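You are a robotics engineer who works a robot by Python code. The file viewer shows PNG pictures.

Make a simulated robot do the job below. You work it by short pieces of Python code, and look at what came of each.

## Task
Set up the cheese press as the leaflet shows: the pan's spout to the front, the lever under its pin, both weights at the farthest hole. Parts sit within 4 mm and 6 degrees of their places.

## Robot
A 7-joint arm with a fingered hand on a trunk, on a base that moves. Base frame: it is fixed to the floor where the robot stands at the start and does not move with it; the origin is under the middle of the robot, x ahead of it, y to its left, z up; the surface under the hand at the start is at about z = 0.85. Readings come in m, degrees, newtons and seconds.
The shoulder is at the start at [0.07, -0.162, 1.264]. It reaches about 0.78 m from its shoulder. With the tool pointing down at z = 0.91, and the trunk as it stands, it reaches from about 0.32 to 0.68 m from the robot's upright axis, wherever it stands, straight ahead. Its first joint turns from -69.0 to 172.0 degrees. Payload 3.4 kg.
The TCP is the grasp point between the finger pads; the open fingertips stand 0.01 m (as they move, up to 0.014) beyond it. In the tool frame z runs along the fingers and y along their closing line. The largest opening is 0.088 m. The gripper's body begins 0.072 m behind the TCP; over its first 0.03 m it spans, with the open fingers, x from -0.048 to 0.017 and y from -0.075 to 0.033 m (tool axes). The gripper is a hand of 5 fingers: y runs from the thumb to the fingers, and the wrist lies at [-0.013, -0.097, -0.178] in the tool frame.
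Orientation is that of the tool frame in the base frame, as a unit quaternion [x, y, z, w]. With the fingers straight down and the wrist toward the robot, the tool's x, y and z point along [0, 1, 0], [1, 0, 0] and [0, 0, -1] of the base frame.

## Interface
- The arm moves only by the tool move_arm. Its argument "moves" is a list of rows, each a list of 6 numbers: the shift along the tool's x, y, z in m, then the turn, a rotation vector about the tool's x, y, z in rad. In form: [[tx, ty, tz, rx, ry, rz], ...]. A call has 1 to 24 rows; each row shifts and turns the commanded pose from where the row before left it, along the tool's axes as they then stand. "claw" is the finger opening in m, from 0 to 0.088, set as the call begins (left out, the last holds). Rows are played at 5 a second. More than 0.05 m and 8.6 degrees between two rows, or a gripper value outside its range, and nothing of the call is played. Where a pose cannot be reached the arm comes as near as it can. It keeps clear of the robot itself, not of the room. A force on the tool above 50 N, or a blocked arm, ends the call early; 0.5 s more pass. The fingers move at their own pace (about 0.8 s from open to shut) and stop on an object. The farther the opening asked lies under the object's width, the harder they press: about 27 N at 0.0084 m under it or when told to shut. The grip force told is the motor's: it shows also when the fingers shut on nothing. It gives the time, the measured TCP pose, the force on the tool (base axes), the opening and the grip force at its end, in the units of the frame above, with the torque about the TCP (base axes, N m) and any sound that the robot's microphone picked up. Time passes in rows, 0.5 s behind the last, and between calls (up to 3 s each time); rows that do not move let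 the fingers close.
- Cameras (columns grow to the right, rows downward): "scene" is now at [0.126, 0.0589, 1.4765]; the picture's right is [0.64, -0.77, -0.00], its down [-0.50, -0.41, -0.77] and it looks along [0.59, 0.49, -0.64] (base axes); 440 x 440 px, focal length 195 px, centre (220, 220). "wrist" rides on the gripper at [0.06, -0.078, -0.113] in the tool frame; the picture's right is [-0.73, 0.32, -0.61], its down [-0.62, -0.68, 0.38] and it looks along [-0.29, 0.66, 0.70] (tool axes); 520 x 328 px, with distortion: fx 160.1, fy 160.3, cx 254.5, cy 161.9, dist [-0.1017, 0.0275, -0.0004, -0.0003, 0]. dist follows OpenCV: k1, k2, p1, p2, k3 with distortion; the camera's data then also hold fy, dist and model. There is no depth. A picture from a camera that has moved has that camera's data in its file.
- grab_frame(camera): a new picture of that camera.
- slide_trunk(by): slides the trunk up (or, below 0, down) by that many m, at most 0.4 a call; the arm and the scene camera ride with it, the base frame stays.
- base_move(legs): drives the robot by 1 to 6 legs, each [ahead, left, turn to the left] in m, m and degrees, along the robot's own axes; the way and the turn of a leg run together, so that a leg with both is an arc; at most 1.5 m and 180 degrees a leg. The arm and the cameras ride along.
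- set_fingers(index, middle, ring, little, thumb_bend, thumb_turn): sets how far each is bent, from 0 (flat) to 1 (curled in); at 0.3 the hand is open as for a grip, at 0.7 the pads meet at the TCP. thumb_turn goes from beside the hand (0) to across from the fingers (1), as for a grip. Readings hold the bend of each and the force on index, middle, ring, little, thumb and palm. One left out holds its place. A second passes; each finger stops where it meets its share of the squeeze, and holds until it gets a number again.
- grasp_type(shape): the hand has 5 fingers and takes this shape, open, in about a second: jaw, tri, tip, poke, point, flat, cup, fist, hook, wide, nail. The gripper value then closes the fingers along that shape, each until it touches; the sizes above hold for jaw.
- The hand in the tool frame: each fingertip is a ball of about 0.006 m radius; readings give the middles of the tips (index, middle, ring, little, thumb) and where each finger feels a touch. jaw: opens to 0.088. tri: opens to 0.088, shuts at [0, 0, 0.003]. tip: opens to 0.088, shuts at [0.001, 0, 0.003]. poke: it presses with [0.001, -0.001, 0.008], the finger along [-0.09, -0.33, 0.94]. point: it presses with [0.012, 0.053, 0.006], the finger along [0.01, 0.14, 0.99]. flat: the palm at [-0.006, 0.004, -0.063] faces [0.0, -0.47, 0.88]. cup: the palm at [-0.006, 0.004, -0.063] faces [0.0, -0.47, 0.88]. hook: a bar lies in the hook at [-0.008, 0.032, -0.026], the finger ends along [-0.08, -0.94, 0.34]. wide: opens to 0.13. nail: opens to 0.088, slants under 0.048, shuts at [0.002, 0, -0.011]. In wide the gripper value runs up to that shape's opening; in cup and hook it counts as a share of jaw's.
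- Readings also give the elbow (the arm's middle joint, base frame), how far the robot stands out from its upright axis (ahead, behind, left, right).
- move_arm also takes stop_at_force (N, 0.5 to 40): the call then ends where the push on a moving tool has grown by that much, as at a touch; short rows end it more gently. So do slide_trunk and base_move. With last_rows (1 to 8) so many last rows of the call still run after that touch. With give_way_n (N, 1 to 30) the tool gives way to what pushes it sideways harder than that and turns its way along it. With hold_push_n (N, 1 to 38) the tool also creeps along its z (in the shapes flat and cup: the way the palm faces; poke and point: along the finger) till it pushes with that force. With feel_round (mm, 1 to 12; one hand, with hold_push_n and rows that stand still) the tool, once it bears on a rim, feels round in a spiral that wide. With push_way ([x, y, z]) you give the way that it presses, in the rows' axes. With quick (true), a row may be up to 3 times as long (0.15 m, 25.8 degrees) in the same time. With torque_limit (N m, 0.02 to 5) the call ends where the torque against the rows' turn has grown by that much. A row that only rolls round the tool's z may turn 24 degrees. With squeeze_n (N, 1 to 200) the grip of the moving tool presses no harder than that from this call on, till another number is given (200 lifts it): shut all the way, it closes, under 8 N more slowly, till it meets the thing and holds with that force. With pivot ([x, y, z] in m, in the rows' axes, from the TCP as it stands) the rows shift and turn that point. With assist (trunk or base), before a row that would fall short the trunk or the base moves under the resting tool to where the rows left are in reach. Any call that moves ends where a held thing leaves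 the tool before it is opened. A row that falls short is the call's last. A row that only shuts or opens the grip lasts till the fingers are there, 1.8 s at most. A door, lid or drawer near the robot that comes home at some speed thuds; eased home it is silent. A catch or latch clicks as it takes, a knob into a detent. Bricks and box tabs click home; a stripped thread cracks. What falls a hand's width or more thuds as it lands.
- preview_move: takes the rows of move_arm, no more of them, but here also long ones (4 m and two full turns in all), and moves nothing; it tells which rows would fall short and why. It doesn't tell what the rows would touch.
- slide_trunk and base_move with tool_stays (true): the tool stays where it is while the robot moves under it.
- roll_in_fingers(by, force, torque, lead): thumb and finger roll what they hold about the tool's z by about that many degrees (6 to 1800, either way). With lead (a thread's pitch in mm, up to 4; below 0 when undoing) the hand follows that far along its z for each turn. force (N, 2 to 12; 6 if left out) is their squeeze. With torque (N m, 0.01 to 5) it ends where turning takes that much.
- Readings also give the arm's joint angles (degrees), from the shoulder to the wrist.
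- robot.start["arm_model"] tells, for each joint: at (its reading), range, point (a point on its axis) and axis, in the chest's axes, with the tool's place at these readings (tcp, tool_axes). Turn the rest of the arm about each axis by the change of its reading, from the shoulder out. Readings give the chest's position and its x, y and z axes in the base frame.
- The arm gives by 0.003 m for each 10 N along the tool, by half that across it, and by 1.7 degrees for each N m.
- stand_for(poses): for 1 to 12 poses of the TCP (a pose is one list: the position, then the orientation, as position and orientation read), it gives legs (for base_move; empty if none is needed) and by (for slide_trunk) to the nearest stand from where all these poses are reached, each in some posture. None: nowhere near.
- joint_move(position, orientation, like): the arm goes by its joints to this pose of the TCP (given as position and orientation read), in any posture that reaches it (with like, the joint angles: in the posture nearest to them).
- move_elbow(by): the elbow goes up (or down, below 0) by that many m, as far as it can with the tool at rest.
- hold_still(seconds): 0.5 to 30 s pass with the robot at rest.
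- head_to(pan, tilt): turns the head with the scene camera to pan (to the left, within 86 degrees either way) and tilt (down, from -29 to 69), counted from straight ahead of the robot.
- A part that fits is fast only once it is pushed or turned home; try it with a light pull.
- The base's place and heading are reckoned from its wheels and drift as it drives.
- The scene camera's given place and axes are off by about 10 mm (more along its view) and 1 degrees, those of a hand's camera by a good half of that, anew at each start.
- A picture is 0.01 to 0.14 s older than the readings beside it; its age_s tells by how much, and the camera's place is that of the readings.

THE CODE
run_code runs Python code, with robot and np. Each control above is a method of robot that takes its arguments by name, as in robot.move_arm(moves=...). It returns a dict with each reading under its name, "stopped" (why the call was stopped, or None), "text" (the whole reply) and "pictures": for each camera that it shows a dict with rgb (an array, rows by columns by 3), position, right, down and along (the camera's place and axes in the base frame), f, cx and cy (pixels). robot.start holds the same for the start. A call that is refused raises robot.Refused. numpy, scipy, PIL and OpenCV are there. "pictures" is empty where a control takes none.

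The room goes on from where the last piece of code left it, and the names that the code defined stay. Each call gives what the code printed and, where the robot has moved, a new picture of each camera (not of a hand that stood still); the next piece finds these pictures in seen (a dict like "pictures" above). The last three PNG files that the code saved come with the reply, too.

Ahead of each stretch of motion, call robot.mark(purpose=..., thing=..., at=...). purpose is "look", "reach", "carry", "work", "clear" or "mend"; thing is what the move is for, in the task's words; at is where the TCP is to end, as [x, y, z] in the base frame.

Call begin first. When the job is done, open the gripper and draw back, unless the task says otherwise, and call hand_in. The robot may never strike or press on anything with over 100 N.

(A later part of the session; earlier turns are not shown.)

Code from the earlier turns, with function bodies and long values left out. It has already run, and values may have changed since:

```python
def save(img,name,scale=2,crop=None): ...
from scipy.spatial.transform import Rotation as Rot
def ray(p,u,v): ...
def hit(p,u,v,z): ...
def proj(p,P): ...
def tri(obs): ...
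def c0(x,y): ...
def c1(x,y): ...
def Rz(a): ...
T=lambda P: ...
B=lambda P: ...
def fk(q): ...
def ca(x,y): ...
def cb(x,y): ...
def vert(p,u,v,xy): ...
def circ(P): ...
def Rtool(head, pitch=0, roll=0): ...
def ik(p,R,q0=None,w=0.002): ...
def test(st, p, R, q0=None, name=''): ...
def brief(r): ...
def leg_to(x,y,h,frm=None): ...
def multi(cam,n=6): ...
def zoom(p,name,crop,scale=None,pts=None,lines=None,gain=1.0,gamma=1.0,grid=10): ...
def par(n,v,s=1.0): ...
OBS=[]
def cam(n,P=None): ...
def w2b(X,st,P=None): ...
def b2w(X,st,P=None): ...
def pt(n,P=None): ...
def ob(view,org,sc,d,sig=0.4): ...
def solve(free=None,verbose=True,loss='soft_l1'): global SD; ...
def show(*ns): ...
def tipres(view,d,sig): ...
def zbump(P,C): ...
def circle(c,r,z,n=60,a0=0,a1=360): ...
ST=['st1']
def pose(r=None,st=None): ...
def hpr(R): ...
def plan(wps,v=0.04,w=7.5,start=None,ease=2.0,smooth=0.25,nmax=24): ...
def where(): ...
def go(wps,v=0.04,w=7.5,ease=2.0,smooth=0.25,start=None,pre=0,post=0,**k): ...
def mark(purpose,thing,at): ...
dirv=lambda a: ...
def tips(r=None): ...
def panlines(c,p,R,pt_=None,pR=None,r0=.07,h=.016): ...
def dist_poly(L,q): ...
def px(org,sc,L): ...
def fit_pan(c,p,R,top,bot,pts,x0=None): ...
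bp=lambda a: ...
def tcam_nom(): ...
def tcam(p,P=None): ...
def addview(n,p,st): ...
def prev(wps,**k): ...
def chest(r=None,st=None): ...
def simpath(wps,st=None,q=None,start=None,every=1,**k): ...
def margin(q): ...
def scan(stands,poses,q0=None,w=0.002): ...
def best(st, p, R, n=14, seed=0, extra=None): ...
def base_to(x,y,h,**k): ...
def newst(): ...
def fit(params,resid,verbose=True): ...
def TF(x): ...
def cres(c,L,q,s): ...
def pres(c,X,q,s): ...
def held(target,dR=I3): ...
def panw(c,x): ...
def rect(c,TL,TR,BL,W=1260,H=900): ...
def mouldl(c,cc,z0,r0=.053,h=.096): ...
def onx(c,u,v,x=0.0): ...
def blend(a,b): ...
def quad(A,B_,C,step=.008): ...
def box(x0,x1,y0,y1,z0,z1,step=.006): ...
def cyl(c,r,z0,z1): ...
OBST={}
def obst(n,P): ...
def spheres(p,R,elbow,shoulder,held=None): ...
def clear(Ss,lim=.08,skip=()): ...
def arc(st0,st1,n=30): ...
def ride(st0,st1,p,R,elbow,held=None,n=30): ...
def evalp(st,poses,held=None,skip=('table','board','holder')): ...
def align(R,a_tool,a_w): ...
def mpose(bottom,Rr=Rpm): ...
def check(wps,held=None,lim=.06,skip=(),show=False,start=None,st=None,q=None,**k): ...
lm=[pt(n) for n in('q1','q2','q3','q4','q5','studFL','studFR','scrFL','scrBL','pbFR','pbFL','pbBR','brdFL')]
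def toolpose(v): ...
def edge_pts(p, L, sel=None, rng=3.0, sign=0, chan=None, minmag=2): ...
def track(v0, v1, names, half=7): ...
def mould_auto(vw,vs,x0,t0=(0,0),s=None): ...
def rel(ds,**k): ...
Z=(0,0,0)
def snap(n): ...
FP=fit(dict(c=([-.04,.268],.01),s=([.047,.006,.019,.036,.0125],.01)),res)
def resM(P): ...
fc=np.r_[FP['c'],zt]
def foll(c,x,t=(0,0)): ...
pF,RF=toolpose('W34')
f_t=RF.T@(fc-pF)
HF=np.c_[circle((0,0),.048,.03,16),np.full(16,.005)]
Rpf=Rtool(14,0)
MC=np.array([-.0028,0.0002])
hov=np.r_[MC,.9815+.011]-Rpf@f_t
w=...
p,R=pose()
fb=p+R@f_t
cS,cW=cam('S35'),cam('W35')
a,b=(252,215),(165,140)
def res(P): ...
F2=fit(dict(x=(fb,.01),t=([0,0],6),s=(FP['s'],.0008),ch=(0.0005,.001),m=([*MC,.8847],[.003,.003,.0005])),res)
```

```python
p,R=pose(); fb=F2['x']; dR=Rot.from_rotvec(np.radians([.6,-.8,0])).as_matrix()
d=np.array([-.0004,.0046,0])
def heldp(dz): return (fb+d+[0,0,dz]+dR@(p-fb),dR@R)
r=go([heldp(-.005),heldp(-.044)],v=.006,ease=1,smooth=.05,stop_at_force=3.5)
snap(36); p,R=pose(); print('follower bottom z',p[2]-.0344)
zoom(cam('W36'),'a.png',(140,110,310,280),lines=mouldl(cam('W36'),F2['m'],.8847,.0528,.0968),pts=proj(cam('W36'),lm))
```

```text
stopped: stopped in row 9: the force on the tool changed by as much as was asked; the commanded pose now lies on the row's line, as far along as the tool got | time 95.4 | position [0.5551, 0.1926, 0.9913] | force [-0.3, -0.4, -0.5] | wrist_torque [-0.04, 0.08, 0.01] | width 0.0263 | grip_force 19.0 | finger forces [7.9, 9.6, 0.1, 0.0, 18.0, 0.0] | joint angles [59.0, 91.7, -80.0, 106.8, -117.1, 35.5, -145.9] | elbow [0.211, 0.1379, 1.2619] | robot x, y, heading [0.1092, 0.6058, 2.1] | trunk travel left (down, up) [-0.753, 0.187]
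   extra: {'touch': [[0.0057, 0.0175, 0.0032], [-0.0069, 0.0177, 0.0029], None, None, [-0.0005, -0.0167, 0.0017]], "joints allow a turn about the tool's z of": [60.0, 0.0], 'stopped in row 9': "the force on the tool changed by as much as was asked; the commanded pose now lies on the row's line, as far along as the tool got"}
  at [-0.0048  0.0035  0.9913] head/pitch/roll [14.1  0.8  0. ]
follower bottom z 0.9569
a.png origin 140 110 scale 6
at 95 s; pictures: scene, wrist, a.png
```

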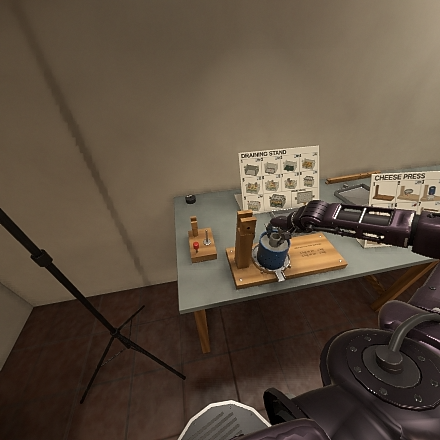

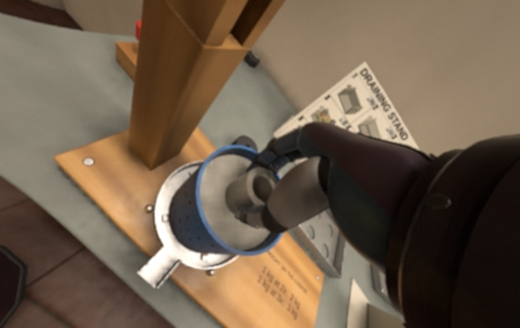

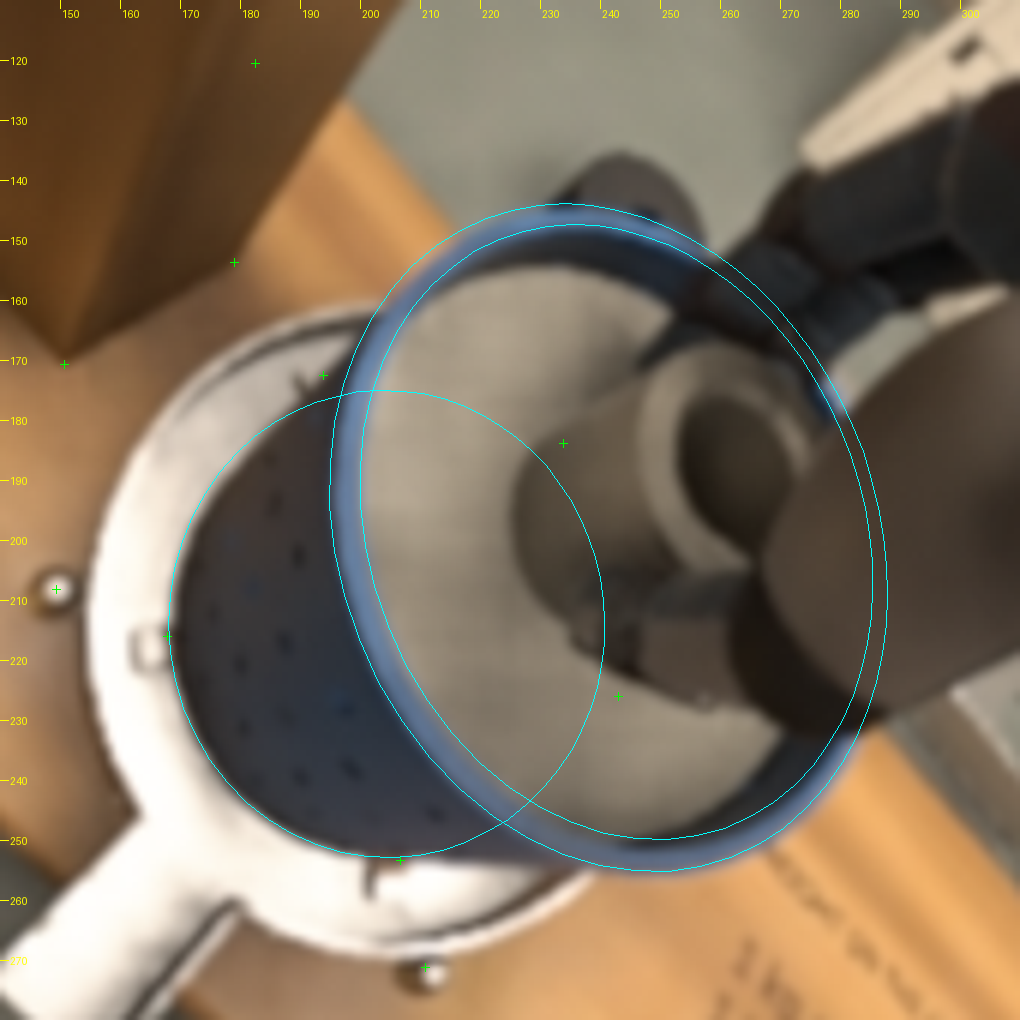

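```python
r=rel([(.0025,-.0003,-.001),(.003,-.0003,-.001),Z,Z])
snap(37)
track('W35','W36',['studFL','studFR','pbFR','scrFL','brdFL','scrBR'],5); track('W35','W37',['studFL','studFR','pbFR','scrFL','brdFL','scrBR'],5)
solve(free=['v_W36','v_W37'],verbose=False); print([o[1] for o in OBS if o[0]=='W37'])
def mould_w(vw,x0,r0=.0528,ri=.0488,h=.0968,z0=.8849):
    cW=cam(vw); x=np.array(x0[:2],float)
    for it in range(3):
        spec=[(r0,0,(110,205),None),(ri,h,(95,180),None),(r0,h,(95,160),None),(r0,h,(215,250),None),(r0,h,(20,60),None)]
        E=[(rr,z,edge_pts(cW,proj(cW,circle(x,rr,z0+z,14,*a)),rng=2.0 if it==0 else 1.5,chan=ch)) for rr,z,a,ch in spec]
        x=fit(dict(x=(x,.005)),lambda P:[cres(cW,circle(P['x'],rr,z0+z,120),q,.6) for rr,z,q in E if len(q)],verbose=False)['x']
    return x,np.vstack([e[2] for e in E])
print('before',mould_w('W36',(-.003,0))[0]); x,E=mould_w('W37',(-.001,0)); print('now',x)
zoom(cam('W37'),'a.png',(130,110,310,290),lines=mouldl(cam('W37'),x,.8849,.0528,.0968),pts=np.vstack([E,proj(cam('W37'),[pt(n) for n in('studFL','studFR','pbFR','r5','r4')])]))
```

```text
stopped: None | time 96.5 | position [0.5598, 0.1925, 0.9899] | force [-1.6, -0.2, 2.2] | wrist_torque [0.01, 0.05, 0.04] | width 0.026 | grip_force 22.3 | finger forces [8.7, 10.4, 0.0, 0.1, 21.6, 0.0] | joint angles [59.0, 90.8, -79.8, 105.4, -116.2, 35.4, -147.0] | elbow [0.2177, 0.1366, 1.2593] | robot x, y, heading [0.1092, 0.6058, 2.1] | trunk travel left (down, up) [-0.753, 0.187]
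   extra: {'mean force': [-2.68, 0.8, 2.73], 'touch': [[0.0058, 0.0165, 0.0031], [-0.0083, 0.0183, 0.0031], None, None, [-0.0003, -0.0179, 0.0024]], "joints allow a turn about the tool's z of": [60.0, 0.0]}
  at [-0.0003  0.0048  0.9899] head/pitch/roll [14.1  1.   0.2]
['studFR', 'pbFR', 'scrBR', 'scrFL', 'brdFL']
before [-0.0026  0.0005]
now [0. 0.]
a.png origin 130 110 scale 6
at 97 s; pictures: scene, wrist, a.png
```

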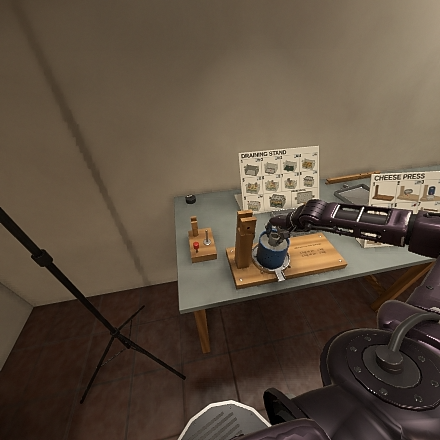

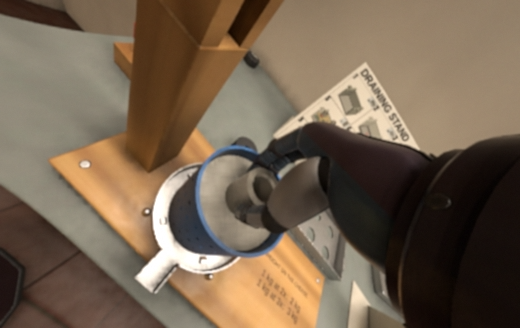

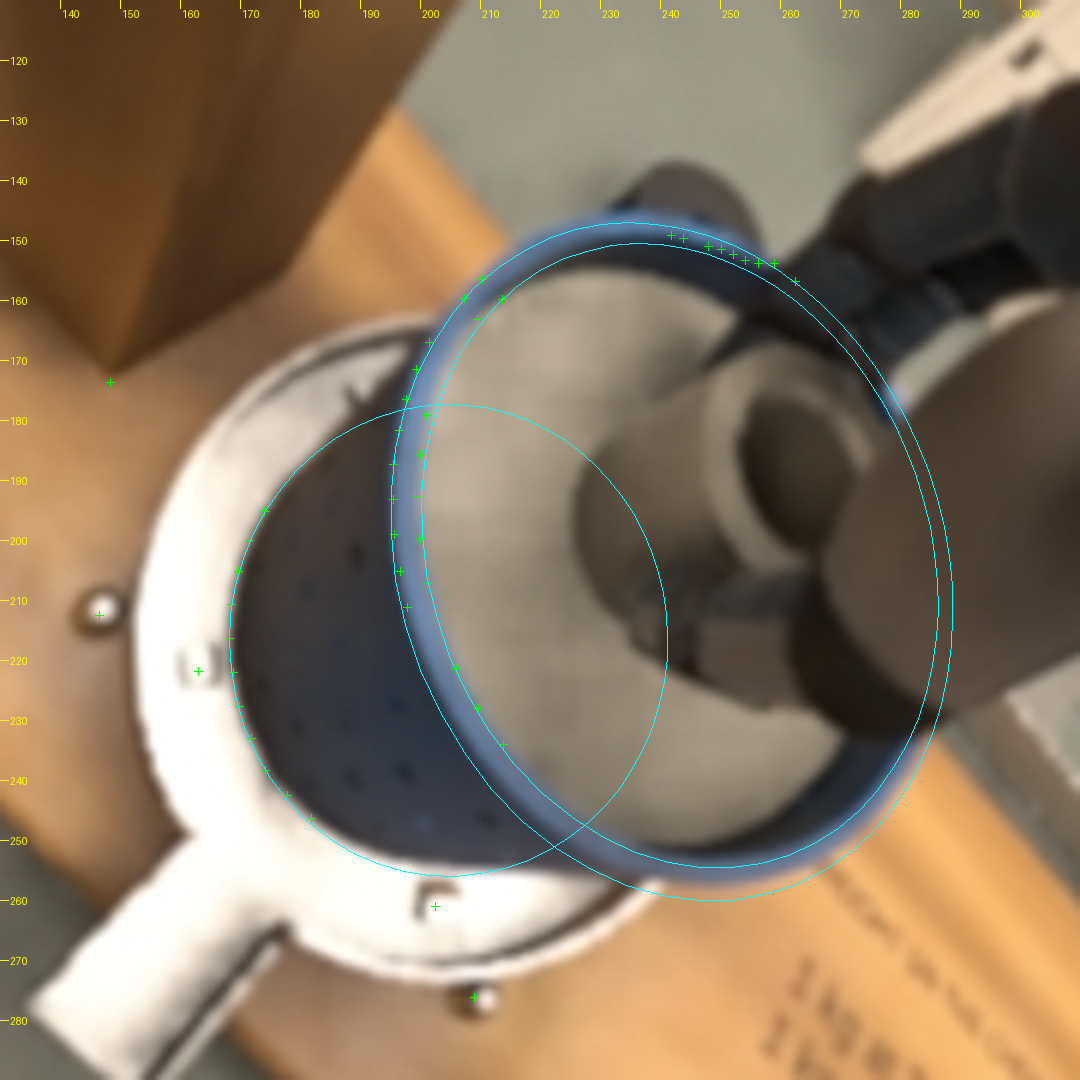

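```python
print('pushed',mould_w('W37',(.002,0.001))[0])
r=rel([(-.0018,0,0),Z])
mark("clear","follower",(-0.02,0,1.05))
p,R=pose()
r=go([(p+[0,0,.03],None,.02),(p+[-.015,0,.06],Rtool(12,0),.03)],ease=1.2,pre=2,claw=0.048)
snap(38)
zoom(cam('W38'),'a.png',(130,130,300,290),lines=mouldl(cam('W38'),(0,0),.8849,.0528,.0968)+foll(cam('W38'),(0,0,.9545))[2:],pts=proj(cam('W38'),[pt(n) for n in('studFL','studFR','pbFR','r5','r4')]))
zoom(cam('W38'),'b.png',(50,0,300,200))
zoom(cam('S38'),'c.png',(235,205,305,285),lines=foll(cam('S38'),(0,0,.9545))[2:]+mouldl(cam('S38'),(0,0),.8849,.0528,.0968))
```

```text
pushed [0.0011 0.0014]
stopped: None | time 97.4 | position [0.5595, 0.1923, 0.9898] | force [0.5, 1.0, 3.2] | wrist_torque [-0.05, 0.06, 0.0] | width 0.0265 | grip_force 20.6 | finger forces [9.0, 10.1, 0.0, 0.1, 18.6, 0.0] | joint angles [59.0, 91.0, -79.8, 105.8, -116.6, 35.4, -146.6] | elbow [0.2143, 0.1366, 1.2606] | robot x, y, heading [0.1093, 0.6058, 2.1] | trunk travel left (down, up) [-0.753, 0.187]
   extra: {'touch': [[0.0051, 0.0171, 0.0026], [-0.0068, 0.0175, 0.0036], None, None, [-0.0001, -0.0179, 0.0016]], "joints allow a turn about the tool's z of": [60.0, 0.0]}
  at [-0.0005  0.0045  0.9898] head/pitch/roll [14.1  1.1  0.1]
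stopped: None | time 99.7 | position [0.5442, 0.1969, 1.0483] | force [0.5, 0.6, 0.8] | wrist_torque [-0.03, -0.01, -0.03] | width 0.0481 | grip_force 0.1 | finger forces [0.0, 0.0, 0.1, 0.0, 0.0, 0.1] | joint angles [62.6, 96.0, -73.4, 112.7, -111.1, 46.1, -147.0] | elbow [0.1959, 0.1363, 1.277] | robot x, y, heading [0.1092, 0.6058, 2.1] | trunk travel left (down, up) [-0.753, 0.187]
   extra: {"joints allow a turn about the tool's z of": [40.0, -10.0]}
  at [-0.0165  0.0046  1.0483] head/pitch/roll [11.9  0.1  0.2]
a.png origin 130 130 scale 6
b.png origin 50 0 scale 5
c.png origin 235 205 scale 13
at 100 s; pictures: scene, wrist, a.png, b.png, c.png
```

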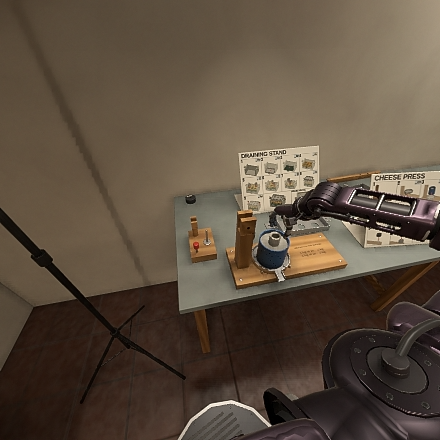

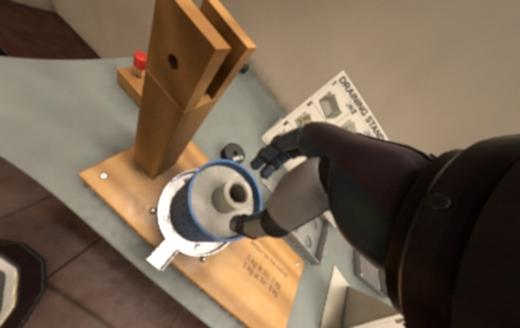

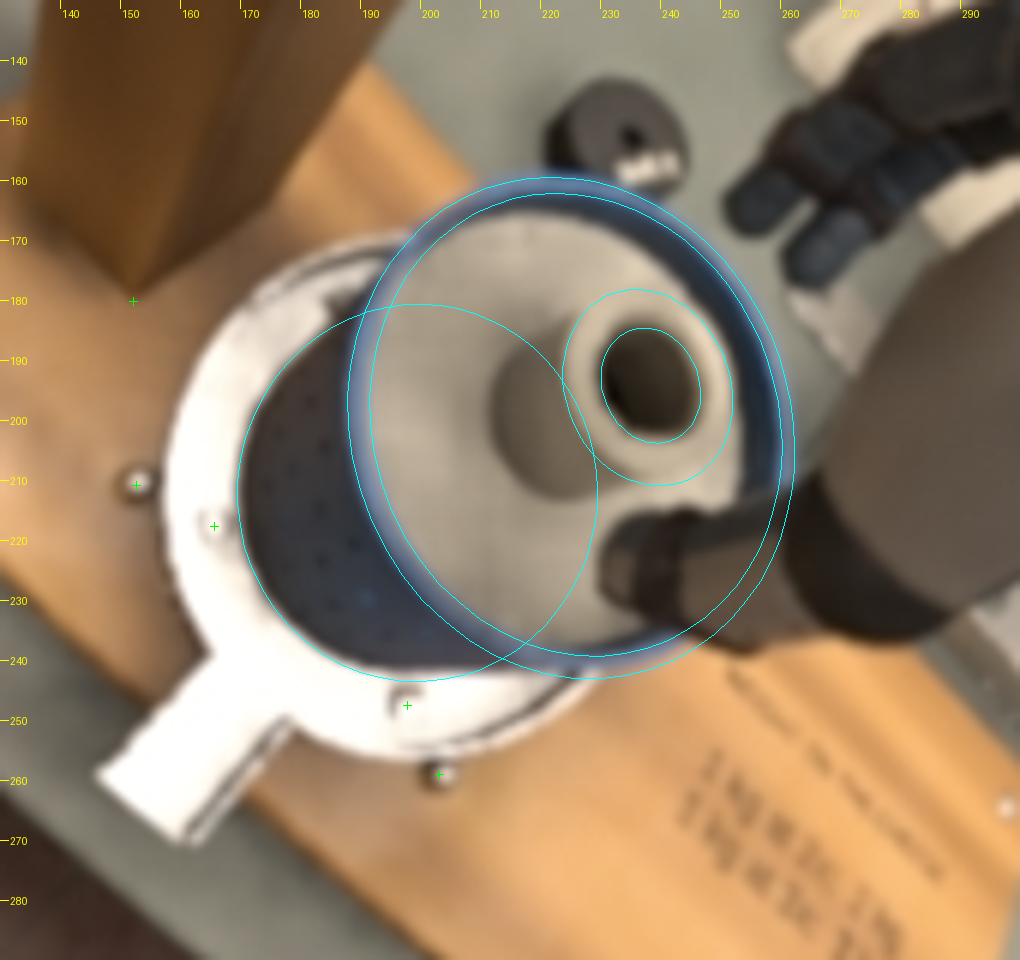

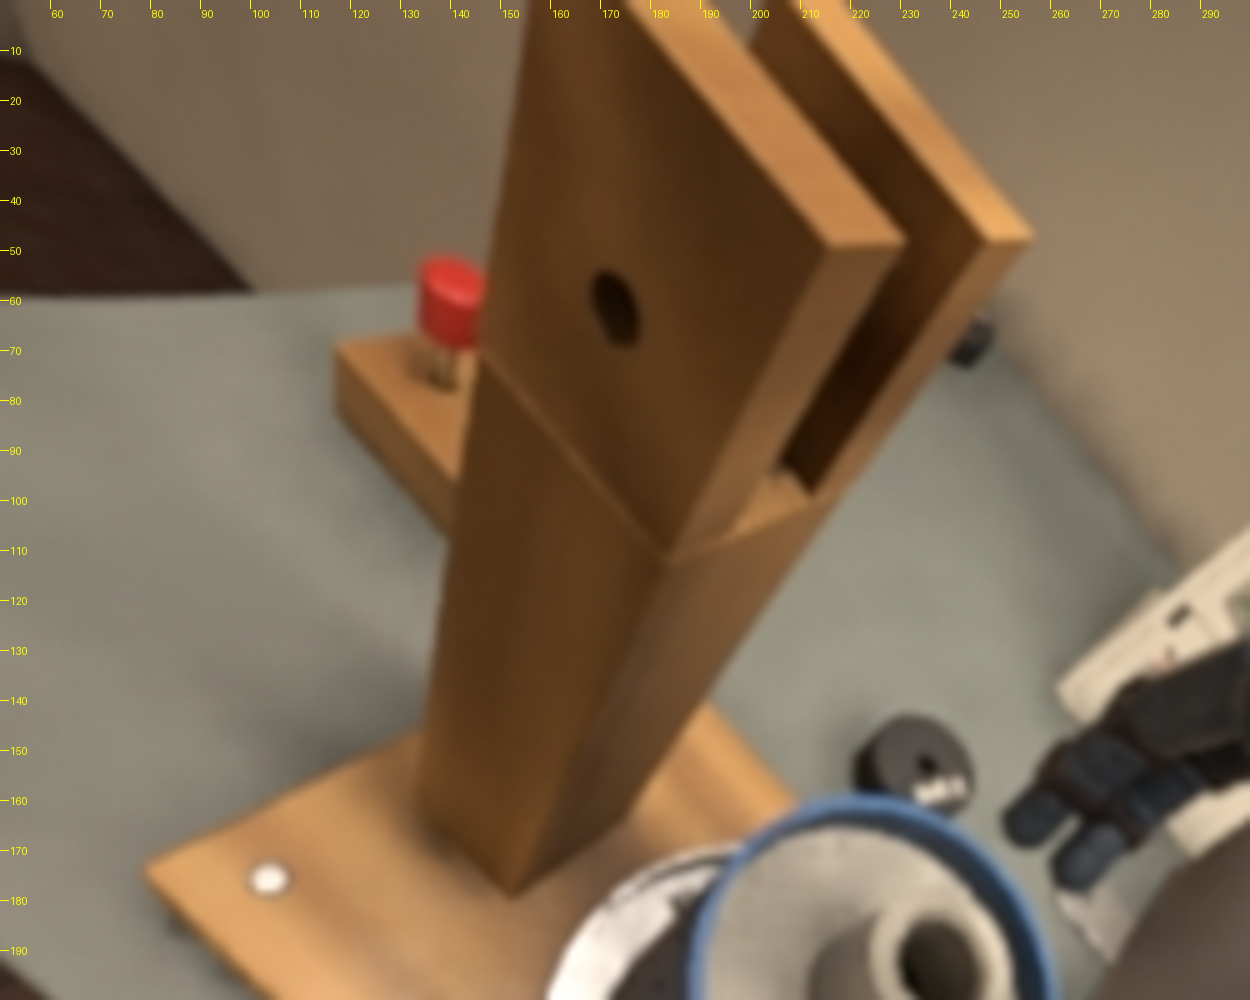

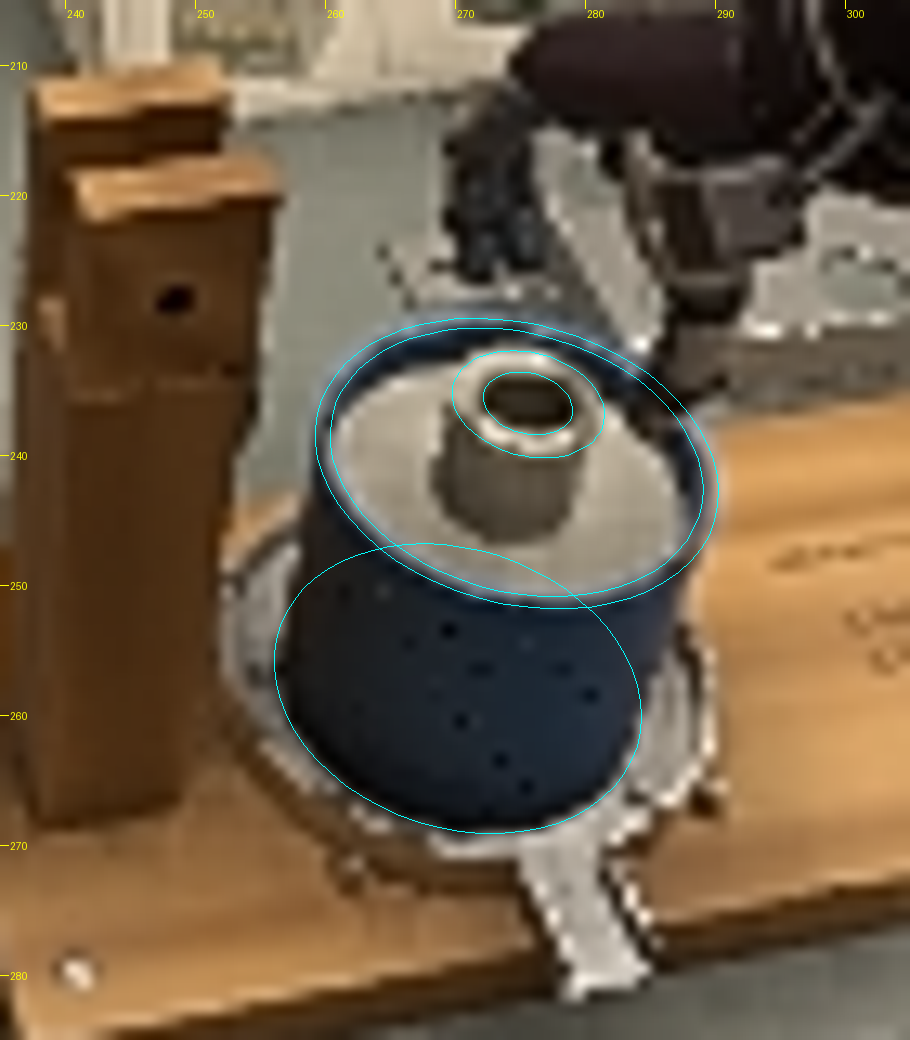

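```python
ob('W38',(50,0),5,dict(hole=(616,309),ptFR=(829,248),piFR=(909,242),piBR=(986,241),ptBR=(1037,236),psFR=(665,568,1),psFL=(479,352,1),pbFR=(511,899,1),scrFL=(269,879),brdFL=(140,871,1),hFL=(333,346),pin=(455,280,1),w1=(928,765),dlBL=(1054,689,1)),0.6)
ob('W38',(130,130),6,dict(studFL=(135,485),studFR=(438,775),scrBR=(1006,808)),0.6)
ob('S38',(235,205),13,dict(hole=(175,299),ptFR=(281,195),scrFL=(76,972)),0.4)
solve(free=['cs','cw',ST[0],'v_W35','v_S35','v_W32','v_S32','v_W38','v_S38','hole','cheek','post'],verbose=False); show('hole','cheek','post','cw')
print('mould',mould_w('W38',(.0008,0.0008))[0])
cW,cS=cam('W38'),cam('S38')
def res(P):
    x=P['x']; return [cres(cW,circle(x,.0191,x[2],120),px((130,130),6,[(563,370),(585,310),(635,287),(700,315),(733,390),(720,455),(660,484),(595,452)]),.6),
      cres(cW,circle(x,P['rs'],x[2]-.002,120),px((130,130),6,[(601,370),(615,338),(645,328),(685,352),(697,395),(682,428),(652,434),(615,412)]),.6),
      pres(cS,x,px((235,205),13,(528,402)),.3)]
SK=fit(dict(x=([0,0,1.0012],[.005,.005,.001]),rs=(.0115,.002)),res)
zoom(cam('W8'),'a.png',(0,0,170,200)); zoom(cam('W6'),'b.png',(0,0,170,210)); zoom(cam('W24'),'c.png',(40,110,115,175))
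```

```text
hole [0.1125 1.0835] +- [0.0003 0.0003]
cheek [ 0.0238  0.0097  0.0901  0.1351 -0.0001] +- [0.0003 0.0003 0.0002 0.0005 0.0003]
post [0.0227 0.0913 0.1345 1.1131 1.0543 0.011 ] +- [0.0002 0.0002 0.0004 0.0003 0.0004 0.03  ]
cw [ 0.0007  0.0015  0.0021 -0.0016 -0.0015 -0.0005] +- [0.0002 0.0002 0.0001 0.0005 0.0005 0.0006]
mould [0.0007 0.0016]
  x [0.0007 0.0006 1.0023] +- [0.0008 0.0004 0.0011]
  rs 0.011 +- 0.0003
  res [[1.3, 0.8, 0.3, 0.2, 0.1, 1.4, 1.3, 1.2], [-0.1, 0.3, 0.4, 0.7, 0.5, 0.2, -1.3, -1.0], [-0.6, -0.3]]
a.png origin 0 0 scale 5
b.png origin 0 0 scale 5
c.png origin 40 110 scale 16
at 100 s; pictures: a.png, b.png, c.png
```

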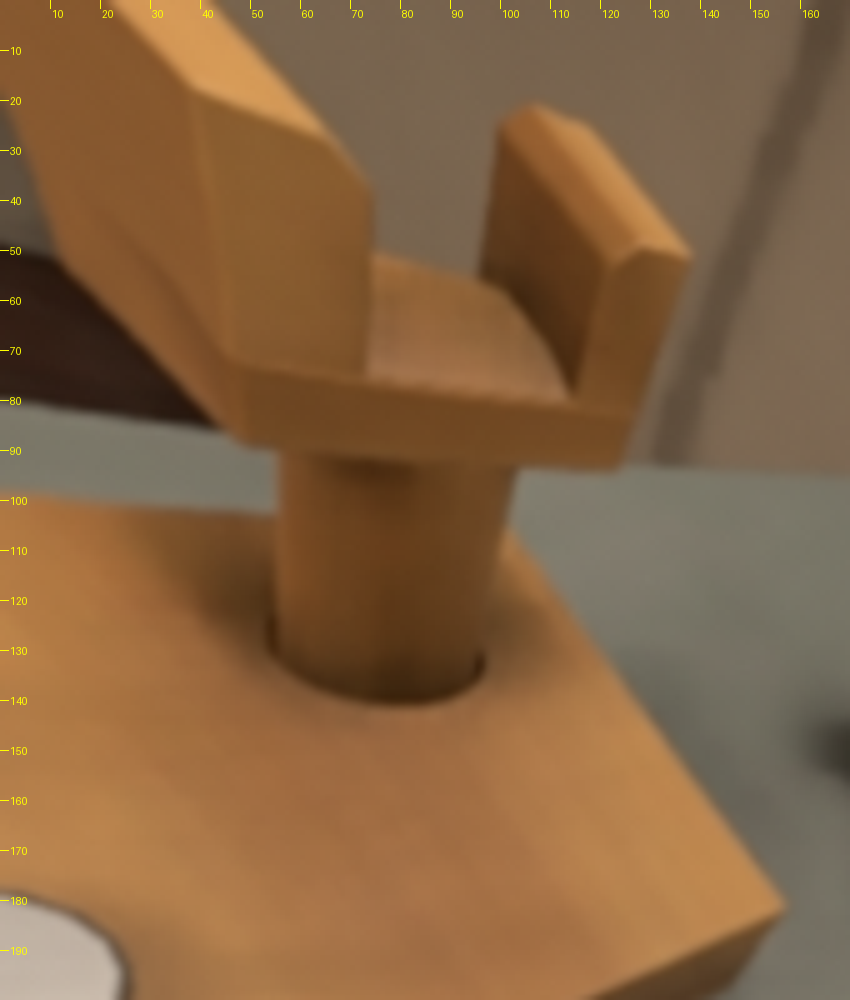

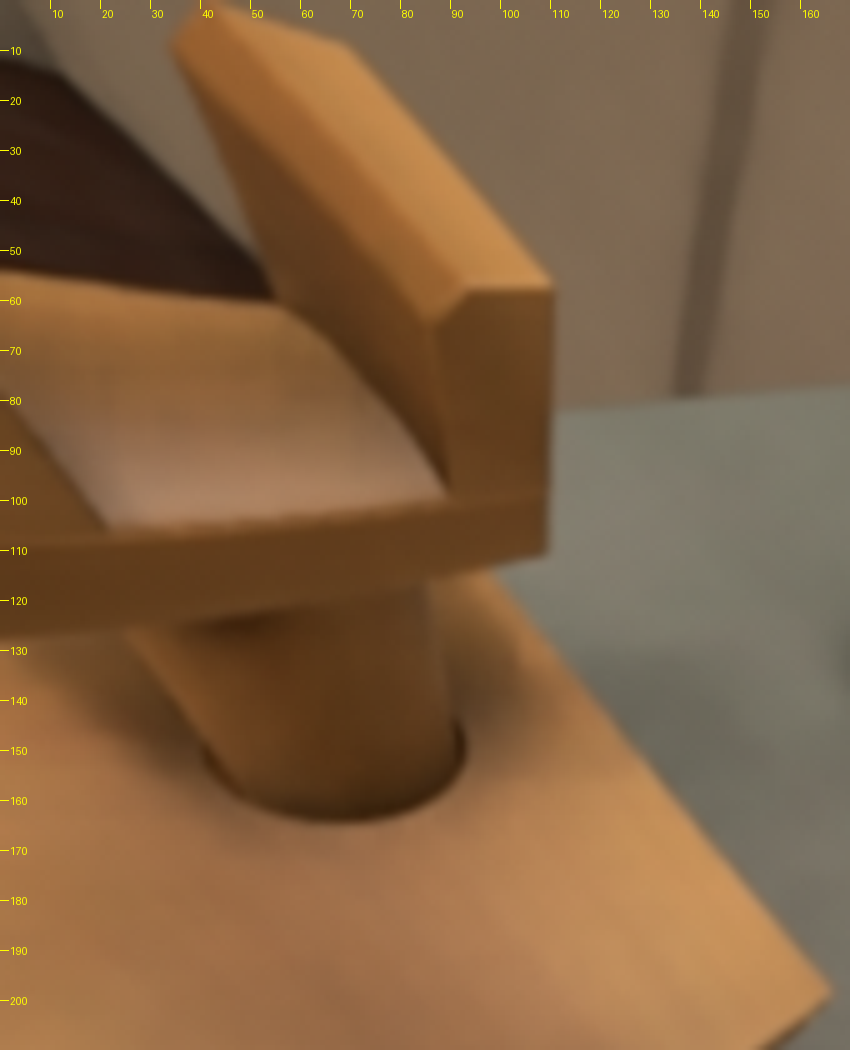

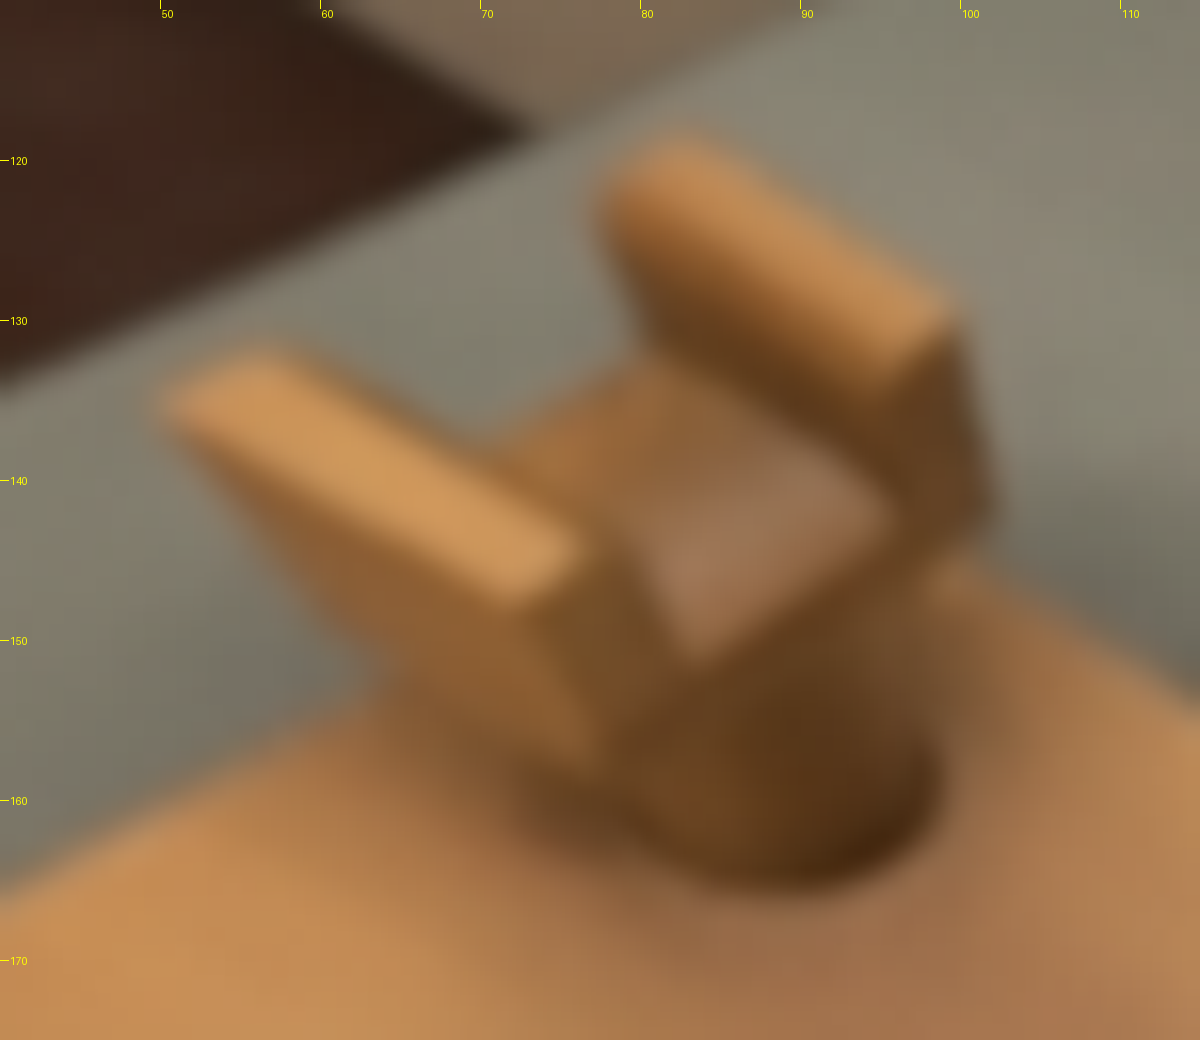

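```python
ob('W8',(0,0),5,dict(hBR=(787,907)),.6); ob('W6',(0,0),5,dict(hBR=(833,992)),.6)
solve(free=['v_W8','v_W6'],verbose=False)
c8,c6,c3,c24=cam('W8'),cam('W6'),cam('W3'),cam('W24'); zh=pt('hBR')[2]
def linepts(c,axis_pt,axis_dir,rad,q):
    # signed distance (mm) between the rays through q and a cylinder's side
    out=[]
    for u,v in q:
        o,d=ray(c,u,v); n=np.cross(d,axis_dir); n/=np.linalg.norm(n); out.append((abs((np.array(axis_pt)-o)@n)-rad)*1000)
    return np.array(out)
def res(P):
    hx,hy,g,top,zbh,zs=P['s']; F=TF([*P['c'],0,P['yaw'],0,0]); X=lambda *a:F(np.array(a))
    return [pres(c8,X((-hx,-hy,top),(hx,-hy,top),(hx,hy,top),(-hx,-hy,zbh),(hx,-hy,zbh),(-hx,hy,zbh),(g,-hy,zs),(-g,-hy,zs)),px((0,0),5,[(191,91),(693,258),(588,125),(248,447),(620,471),(60,262),(574,399),(367,376)]),1.5),
            pres(c6,X((hx,-hy,top),(hx,hy,top),(hx,-hy,zbh),(g,-hy,zs),(-g,-hy,zs)),px((0,0),5,[(555,286),(348,45),(548,553),(449,496),(108,528)]),2),
            pres(c3,X((hx,-hy,top),(hx,-hy,zbh),(g,-hy,zs)),px((0,0),4,[(497,276),(472,550),(374,518)]),3),
            pres(c24,X((-hx,hy,top),(-hx,-hy,top),(hx,-hy,top),(hx,hy,top)),px((40,110),16,[(150,405),(520,608),(962,308),(695,125)]),.7),
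            linepts(c8,[*P['c'],0],np.array([0,0,1.]),P['r'],px((0,0),5,[(278,460),(276,600),(518,475),(490,610)]))/.5,
            cres(c8,circle(P['hc'],P['rh'],zh,90),px((0,0),5,[(268,640),(300,680),(400,706),(470,690),(486,660)]),1)]
PU=fit(dict(c=([.18,.266],.005),yaw=(0,5),s=([.018,.012,.011,.971,.945,.952],.01),r=(.011,.003),hc=([.18,.266],.005),rh=(.012,.003)),res)
obst('mould',np.vstack([cyl((0,0),.053,.885,.982),cyl((0,0),.019,.97,1.002)]))
```

```text
c [0.18   0.2662] +- [0.0003 0.0006]
  yaw 1.1453 +- 0.604
  s [0.0193 0.0117 0.0101 0.9709 0.9344 0.9467] +- [0.0002 0.0002 0.0003 0.0006 0.0007 0.0008]
  r 0.0112 +- 0.0003
  hc [0.1789 0.2645] +- [0.0005 0.0008]
  rh 0.0121 +- 0.0004
  res [[0.9, -0.4, 0.5, -0.3, 0.5, 0.3, -0.8, -0.1, 0.6, -0.3, -0.1, 0.2, 0.3, -0.3, 0.9, -0.6], [-0.2, 1.1, -1.0, 1.0, 0.0, 0.7, -0.2, 0.9, -0.7, 1.4], [-0.5, -0.3, -0.3, -0.4, -0.6, -0.3], [-0.6, 0.3, -0.7, -0.3, 0.1, -0.4, -1.0, 0.0], [0.2, 0.9, -0.8, -0.3], [-0.1, 0.3, -0.1, -0.0, 0.0]]
at 100 s; pictures: none, as the robot has not moved
```

```python
Rq=Rtool(1,0); gq=np.r_[PU['c'],0.961]
w=[((.06,.0,1.085),Rtool(8,0)),((.16,.10,1.08),Rtool(3,0)),(gq+[0,-.02,.07],Rq),(gq+[0,0,.032],Rq)]
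prev(w+[(gq,Rq)]); check(w+[(gq,Rq)],show=True,skip=('table',))
def fore_clear(p,R,el,name='post'):
    wr=p+R@np.array([-.013,-.097,-.178]); L=np.linspace(wr,el,40); d=OBST[name].query(L)[0]; return round(d.min(),3),round(d.argmin()/39,2)
```

```text
14 rows: every row is in reach
[  63.   95.  -73.  111. -110.   47. -148.] 0.0 [-0.33 -0.15  1.28]
[  65.   91.  -70.  105. -108.   51. -151.] 0.0 [-0.31 -0.14  1.27]
[  68.   85.  -69.   98. -108.   56. -153.] 0.0 [-0.28 -0.13  1.26]
[  71.   78.  -69.   91. -110.   60. -152.] 0.0 [-0.25 -0.11  1.25]
[  74.   71.  -70.   86. -113.   62. -150.] 0.0 [-0.22 -0.09  1.24]
[  77.   64.  -72.   79. -115.   62. -148.] 0.0 [-0.2  -0.06  1.24]
[  79.   58.  -75.   73. -117.   62. -146.] 0.0 [-0.18 -0.03  1.24]
[  80.   52.  -78.   70. -119.   62. -142.] 0.0 [-0.16 -0.01  1.24]
[  81.   47.  -80.   68. -121.   61. -137.] 0.0 [-0.15  0.02  1.24]
[  81.   42.  -83.   64. -122.   61. -134.] 0.0 [-0.14  0.05  1.23]
[  80.   36.  -85.   60. -124.   59. -131.] 0.0 [-0.13  0.07  1.23]
[  78.   32.  -87.   55. -125.   56. -129.] 0.0 [-0.13  0.09  1.21]
[  76.   30.  -88.   52. -125.   52. -128.] 0.0 [-0.13  0.11  1.2 ]
[  76.   29.  -89.   50. -125.   51. -128.] 0.0 [-0.13  0.11  1.2 ]
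clear {'post': (0.017, 'step', 13, 'sphere', 16), 'pusher': (0.016, 'step', 13, 'sphere', 2), 'peg': (0.05, 'step', 13, 'sphere', 0)} end q [  76.   29.  -89.   50. -125.   51. -128.] elbow [-0.13  0.11  1.2 ]
at 100 s; pictures: scene, wrist
```

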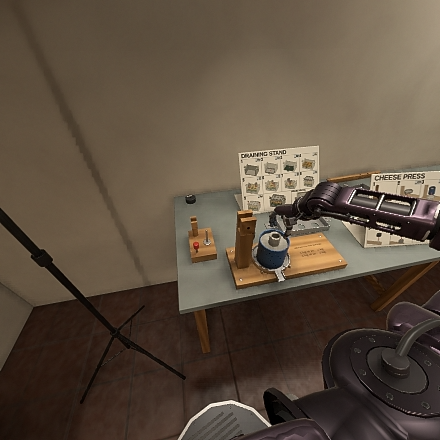

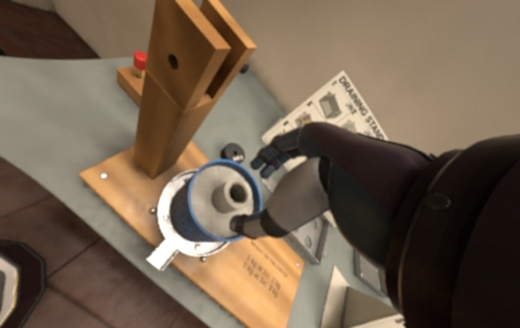

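```python
mark("reach","pusher",gq)
r=go(w,claw=0.058)
snap(39); p,R=pose(); el=b2w(r['elbow'],ST[0]); print('elbow',el,'forearm axis to post now',fore_clear(p,R,el),'at grip',fore_clear(gq,Rq,el-[0,0,.016]))
def pushl(c,x,yaw=0,t=(0,0),L=.116):
    # x: centre of the fork's top
    hx,hy,g,top,zbh,zs=PU['s']; F=TF([*x,yaw,*t]); out=[]
    for z in(0,zbh-top): out.append(np.array([(-hx,-hy,z),(hx,-hy,z),(hx,hy,z),(-hx,hy,z),(-hx,-hy,z)]))
    for z in(-L,): out.append(circle((0,0),.0108,z,24))
    return [proj(c,F(l)) for l in out]
zoom(cam('W39'),'a.png',(130,130,310,300),lines=pushl(cam('W39'),(*PU['c'],.971),PU['yaw']),pts=proj(cam('W39'),np.vstack([tips(),[pt('peg'),pt('pin'),pt('hBR'),pt('hFR')]])))
```

```text
stopped: None | time 103.5 | position [0.807, 0.3912, 0.9935] | force [0.1, -0.2, -0.2] | wrist_torque [-0.05, -0.01, 0.0] | width 0.0581 | grip_force 0.1 | finger forces [0.0, 0.0, 0.1, 0.0, 0.0, 0.0] | joint angles [73.6, 30.4, -74.9, 54.6, -131.7, 60.1, -132.5] | elbow [0.4604, 0.3222, 1.1927] | robot x, y, heading [0.1092, 0.6058, 2.1] | trunk travel left (down, up) [-0.753, 0.187]
   extra: {"joints allow a turn about the tool's z of": [40.0, -20.0]}
  at [0.1815 0.2646 0.9935] head/pitch/roll [ 1.1 -0.2 -0.1]
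elbow [-0.132   0.1015  1.1927] forearm axis to post now (np.float64(0.078), np.float64(0.56)) at grip (np.float64(0.058), np.float64(0.56))
a.png origin 130 130 scale 6
at 103 s; pictures: scene, wrist, a.png
```

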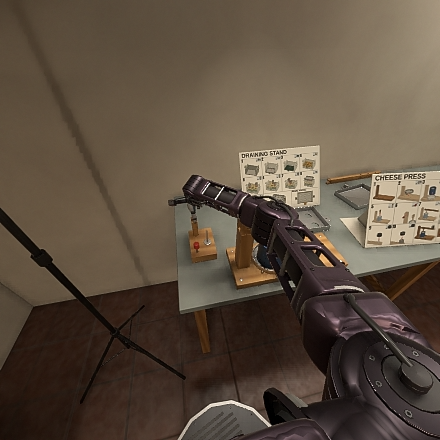

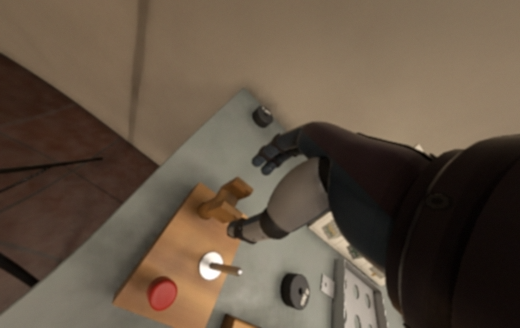

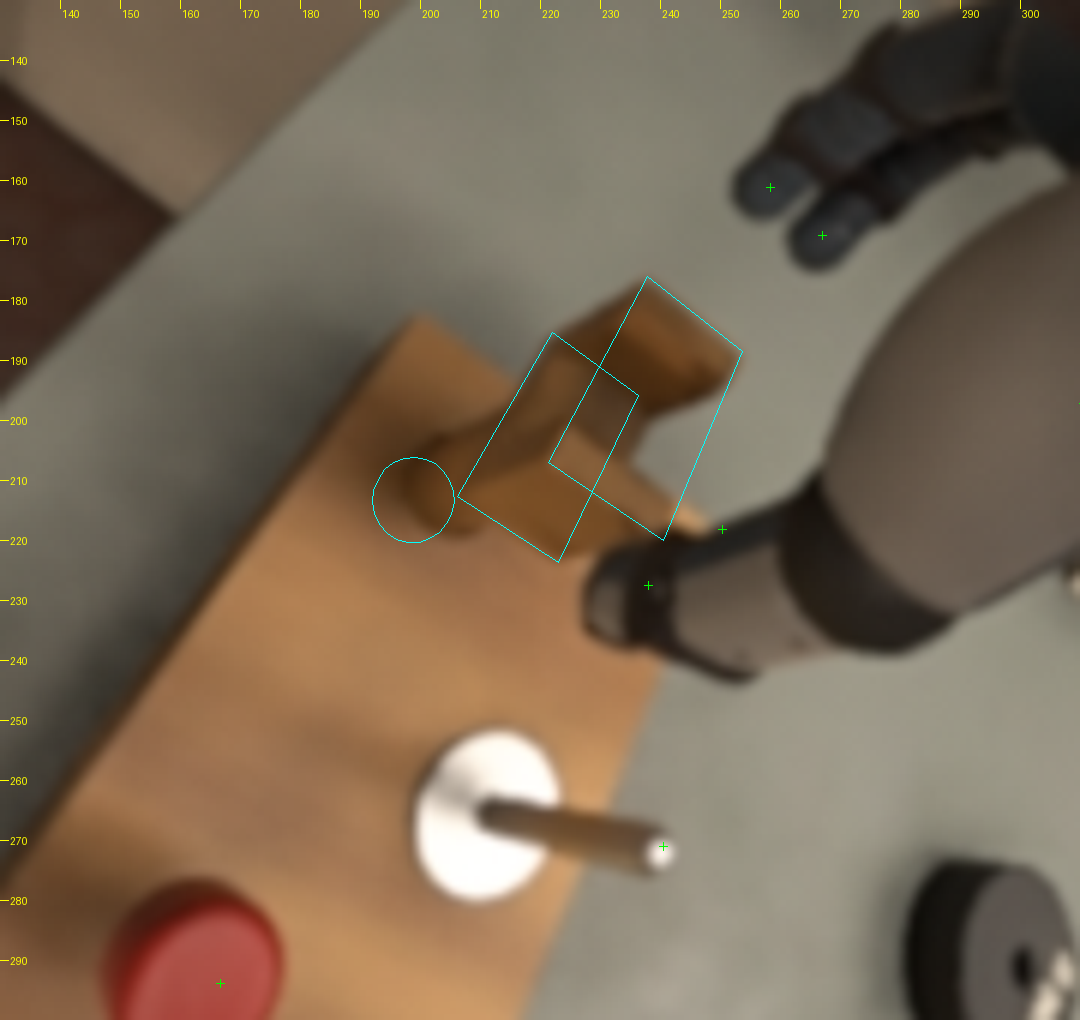

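```python
r=robot.move_elbow(by=0.04); brief(r); where()
el=b2w(r['elbow'],ST[0]); print('at grip',fore_clear(gq,Rq,el-[0,0,.016]))
r=go([(gq,Rq)],v=.015,ease=1)
print('forearm',fore_clear(*pose(),b2w(r['elbow'],ST[0])))
r=robot.move_arm(moves=[[0]*6]*2,claw=0.02); brief(r); where(); print(r['fingertips'])
W40=multi('wrist'); addview('W40',W40,ST[0])
zoom(cam('W40'),'a.png',(170,130,310,270),lines=pushl(cam('W40'),(*PU['c'],.971),PU['yaw']),pts=proj(cam('W40'),np.vstack([tips(),[pt('peg'),pt('pin'),pt('hBR'),pt('hFR')]])),gamma=.7)
```

```text
stopped: None | time 104.5 | position [0.8074, 0.3909, 0.9932] | force [-0.4, 0.1, 0.8] | wrist_torque [-0.01, 0.0, 0.0] | width 0.0581 | grip_force 0.0 | finger forces [0.0, 0.0, 0.0, 0.0, 0.0, 0.1] | joint angles [82.6, 30.9, -96.7, 54.3, -119.0, 52.2, -126.1] | elbow [0.47, 0.3215, 1.2259] | robot x, y, heading [0.1092, 0.6058, 2.1] | trunk travel left (down, up) [-0.753, 0.187]
  at [0.182  0.2645 0.9932] head/pitch/roll [ 1.1 -0.2 -0.1]
at grip (np.float64(0.073), np.float64(0.54))
stopped: None | time 105.5 | position [0.8055, 0.393, 0.9609] | force [-0.1, -0.1, 0.0] | wrist_torque [0.0, 0.0, 0.04] | width 0.0581 | grip_force 0.1 | finger forces [0.1, 0.1, 0.0, 0.0, 0.1, 0.0] | joint angles [79.1, 29.4, -97.4, 52.2, -121.6, 49.0, -123.3] | elbow [0.4655, 0.3311, 1.2108] | robot x, y, heading [0.1092, 0.6058, 2.1] | trunk travel left (down, up) [-0.753, 0.187]
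   extra: {"joints allow a turn about the tool's z of": [40.0, -20.0]}
  at [0.1796 0.2659 0.9609] head/pitch/roll [ 0.5  0.2 -0.1]
forearm (np.float64(0.076), np.float64(0.54))
stopped: None | time 107.1 | position [0.8058, 0.3925, 0.9608] | force [0.2, -0.4, -0.3] | wrist_torque [0.0, 0.0, -0.03] | width 0.0254 | grip_force 21.6 | finger forces [13.0, 12.9, 0.0, 0.0, 26.0, 0.0] | joint angles [79.1, 29.4, -97.4, 52.0, -121.6, 48.9, -123.4] | elbow [0.4655, 0.3311, 1.2108] | robot x, y, heading [0.1092, 0.6058, 2.1] | trunk travel left (down, up) [-0.753, 0.187]
   extra: {'mean force': [0.0, 0.21, 0.11], 'touch': [[0.0089, 0.0183, 0.0048], [-0.0079, 0.0169, 0.0028], None, None, [-0.0002, -0.0203, 0.002]], "joints allow a turn about the tool's z of": [40.0, -20.0]}
  at [0.18   0.2656 0.9608] head/pitch/roll [ 0.5  0.2 -0.1]
[[0.0078, 0.0209, 0.0041], [-0.009, 0.0202, 0.0034], [-0.0207, -0.0057, -0.0512], [-0.0297, -0.0074, -0.0559], [-0.0007, -0.0243, 0.0031]]
a.png origin 170 130 scale 7
at 107 s; pictures: scene, wrist, a.png
```

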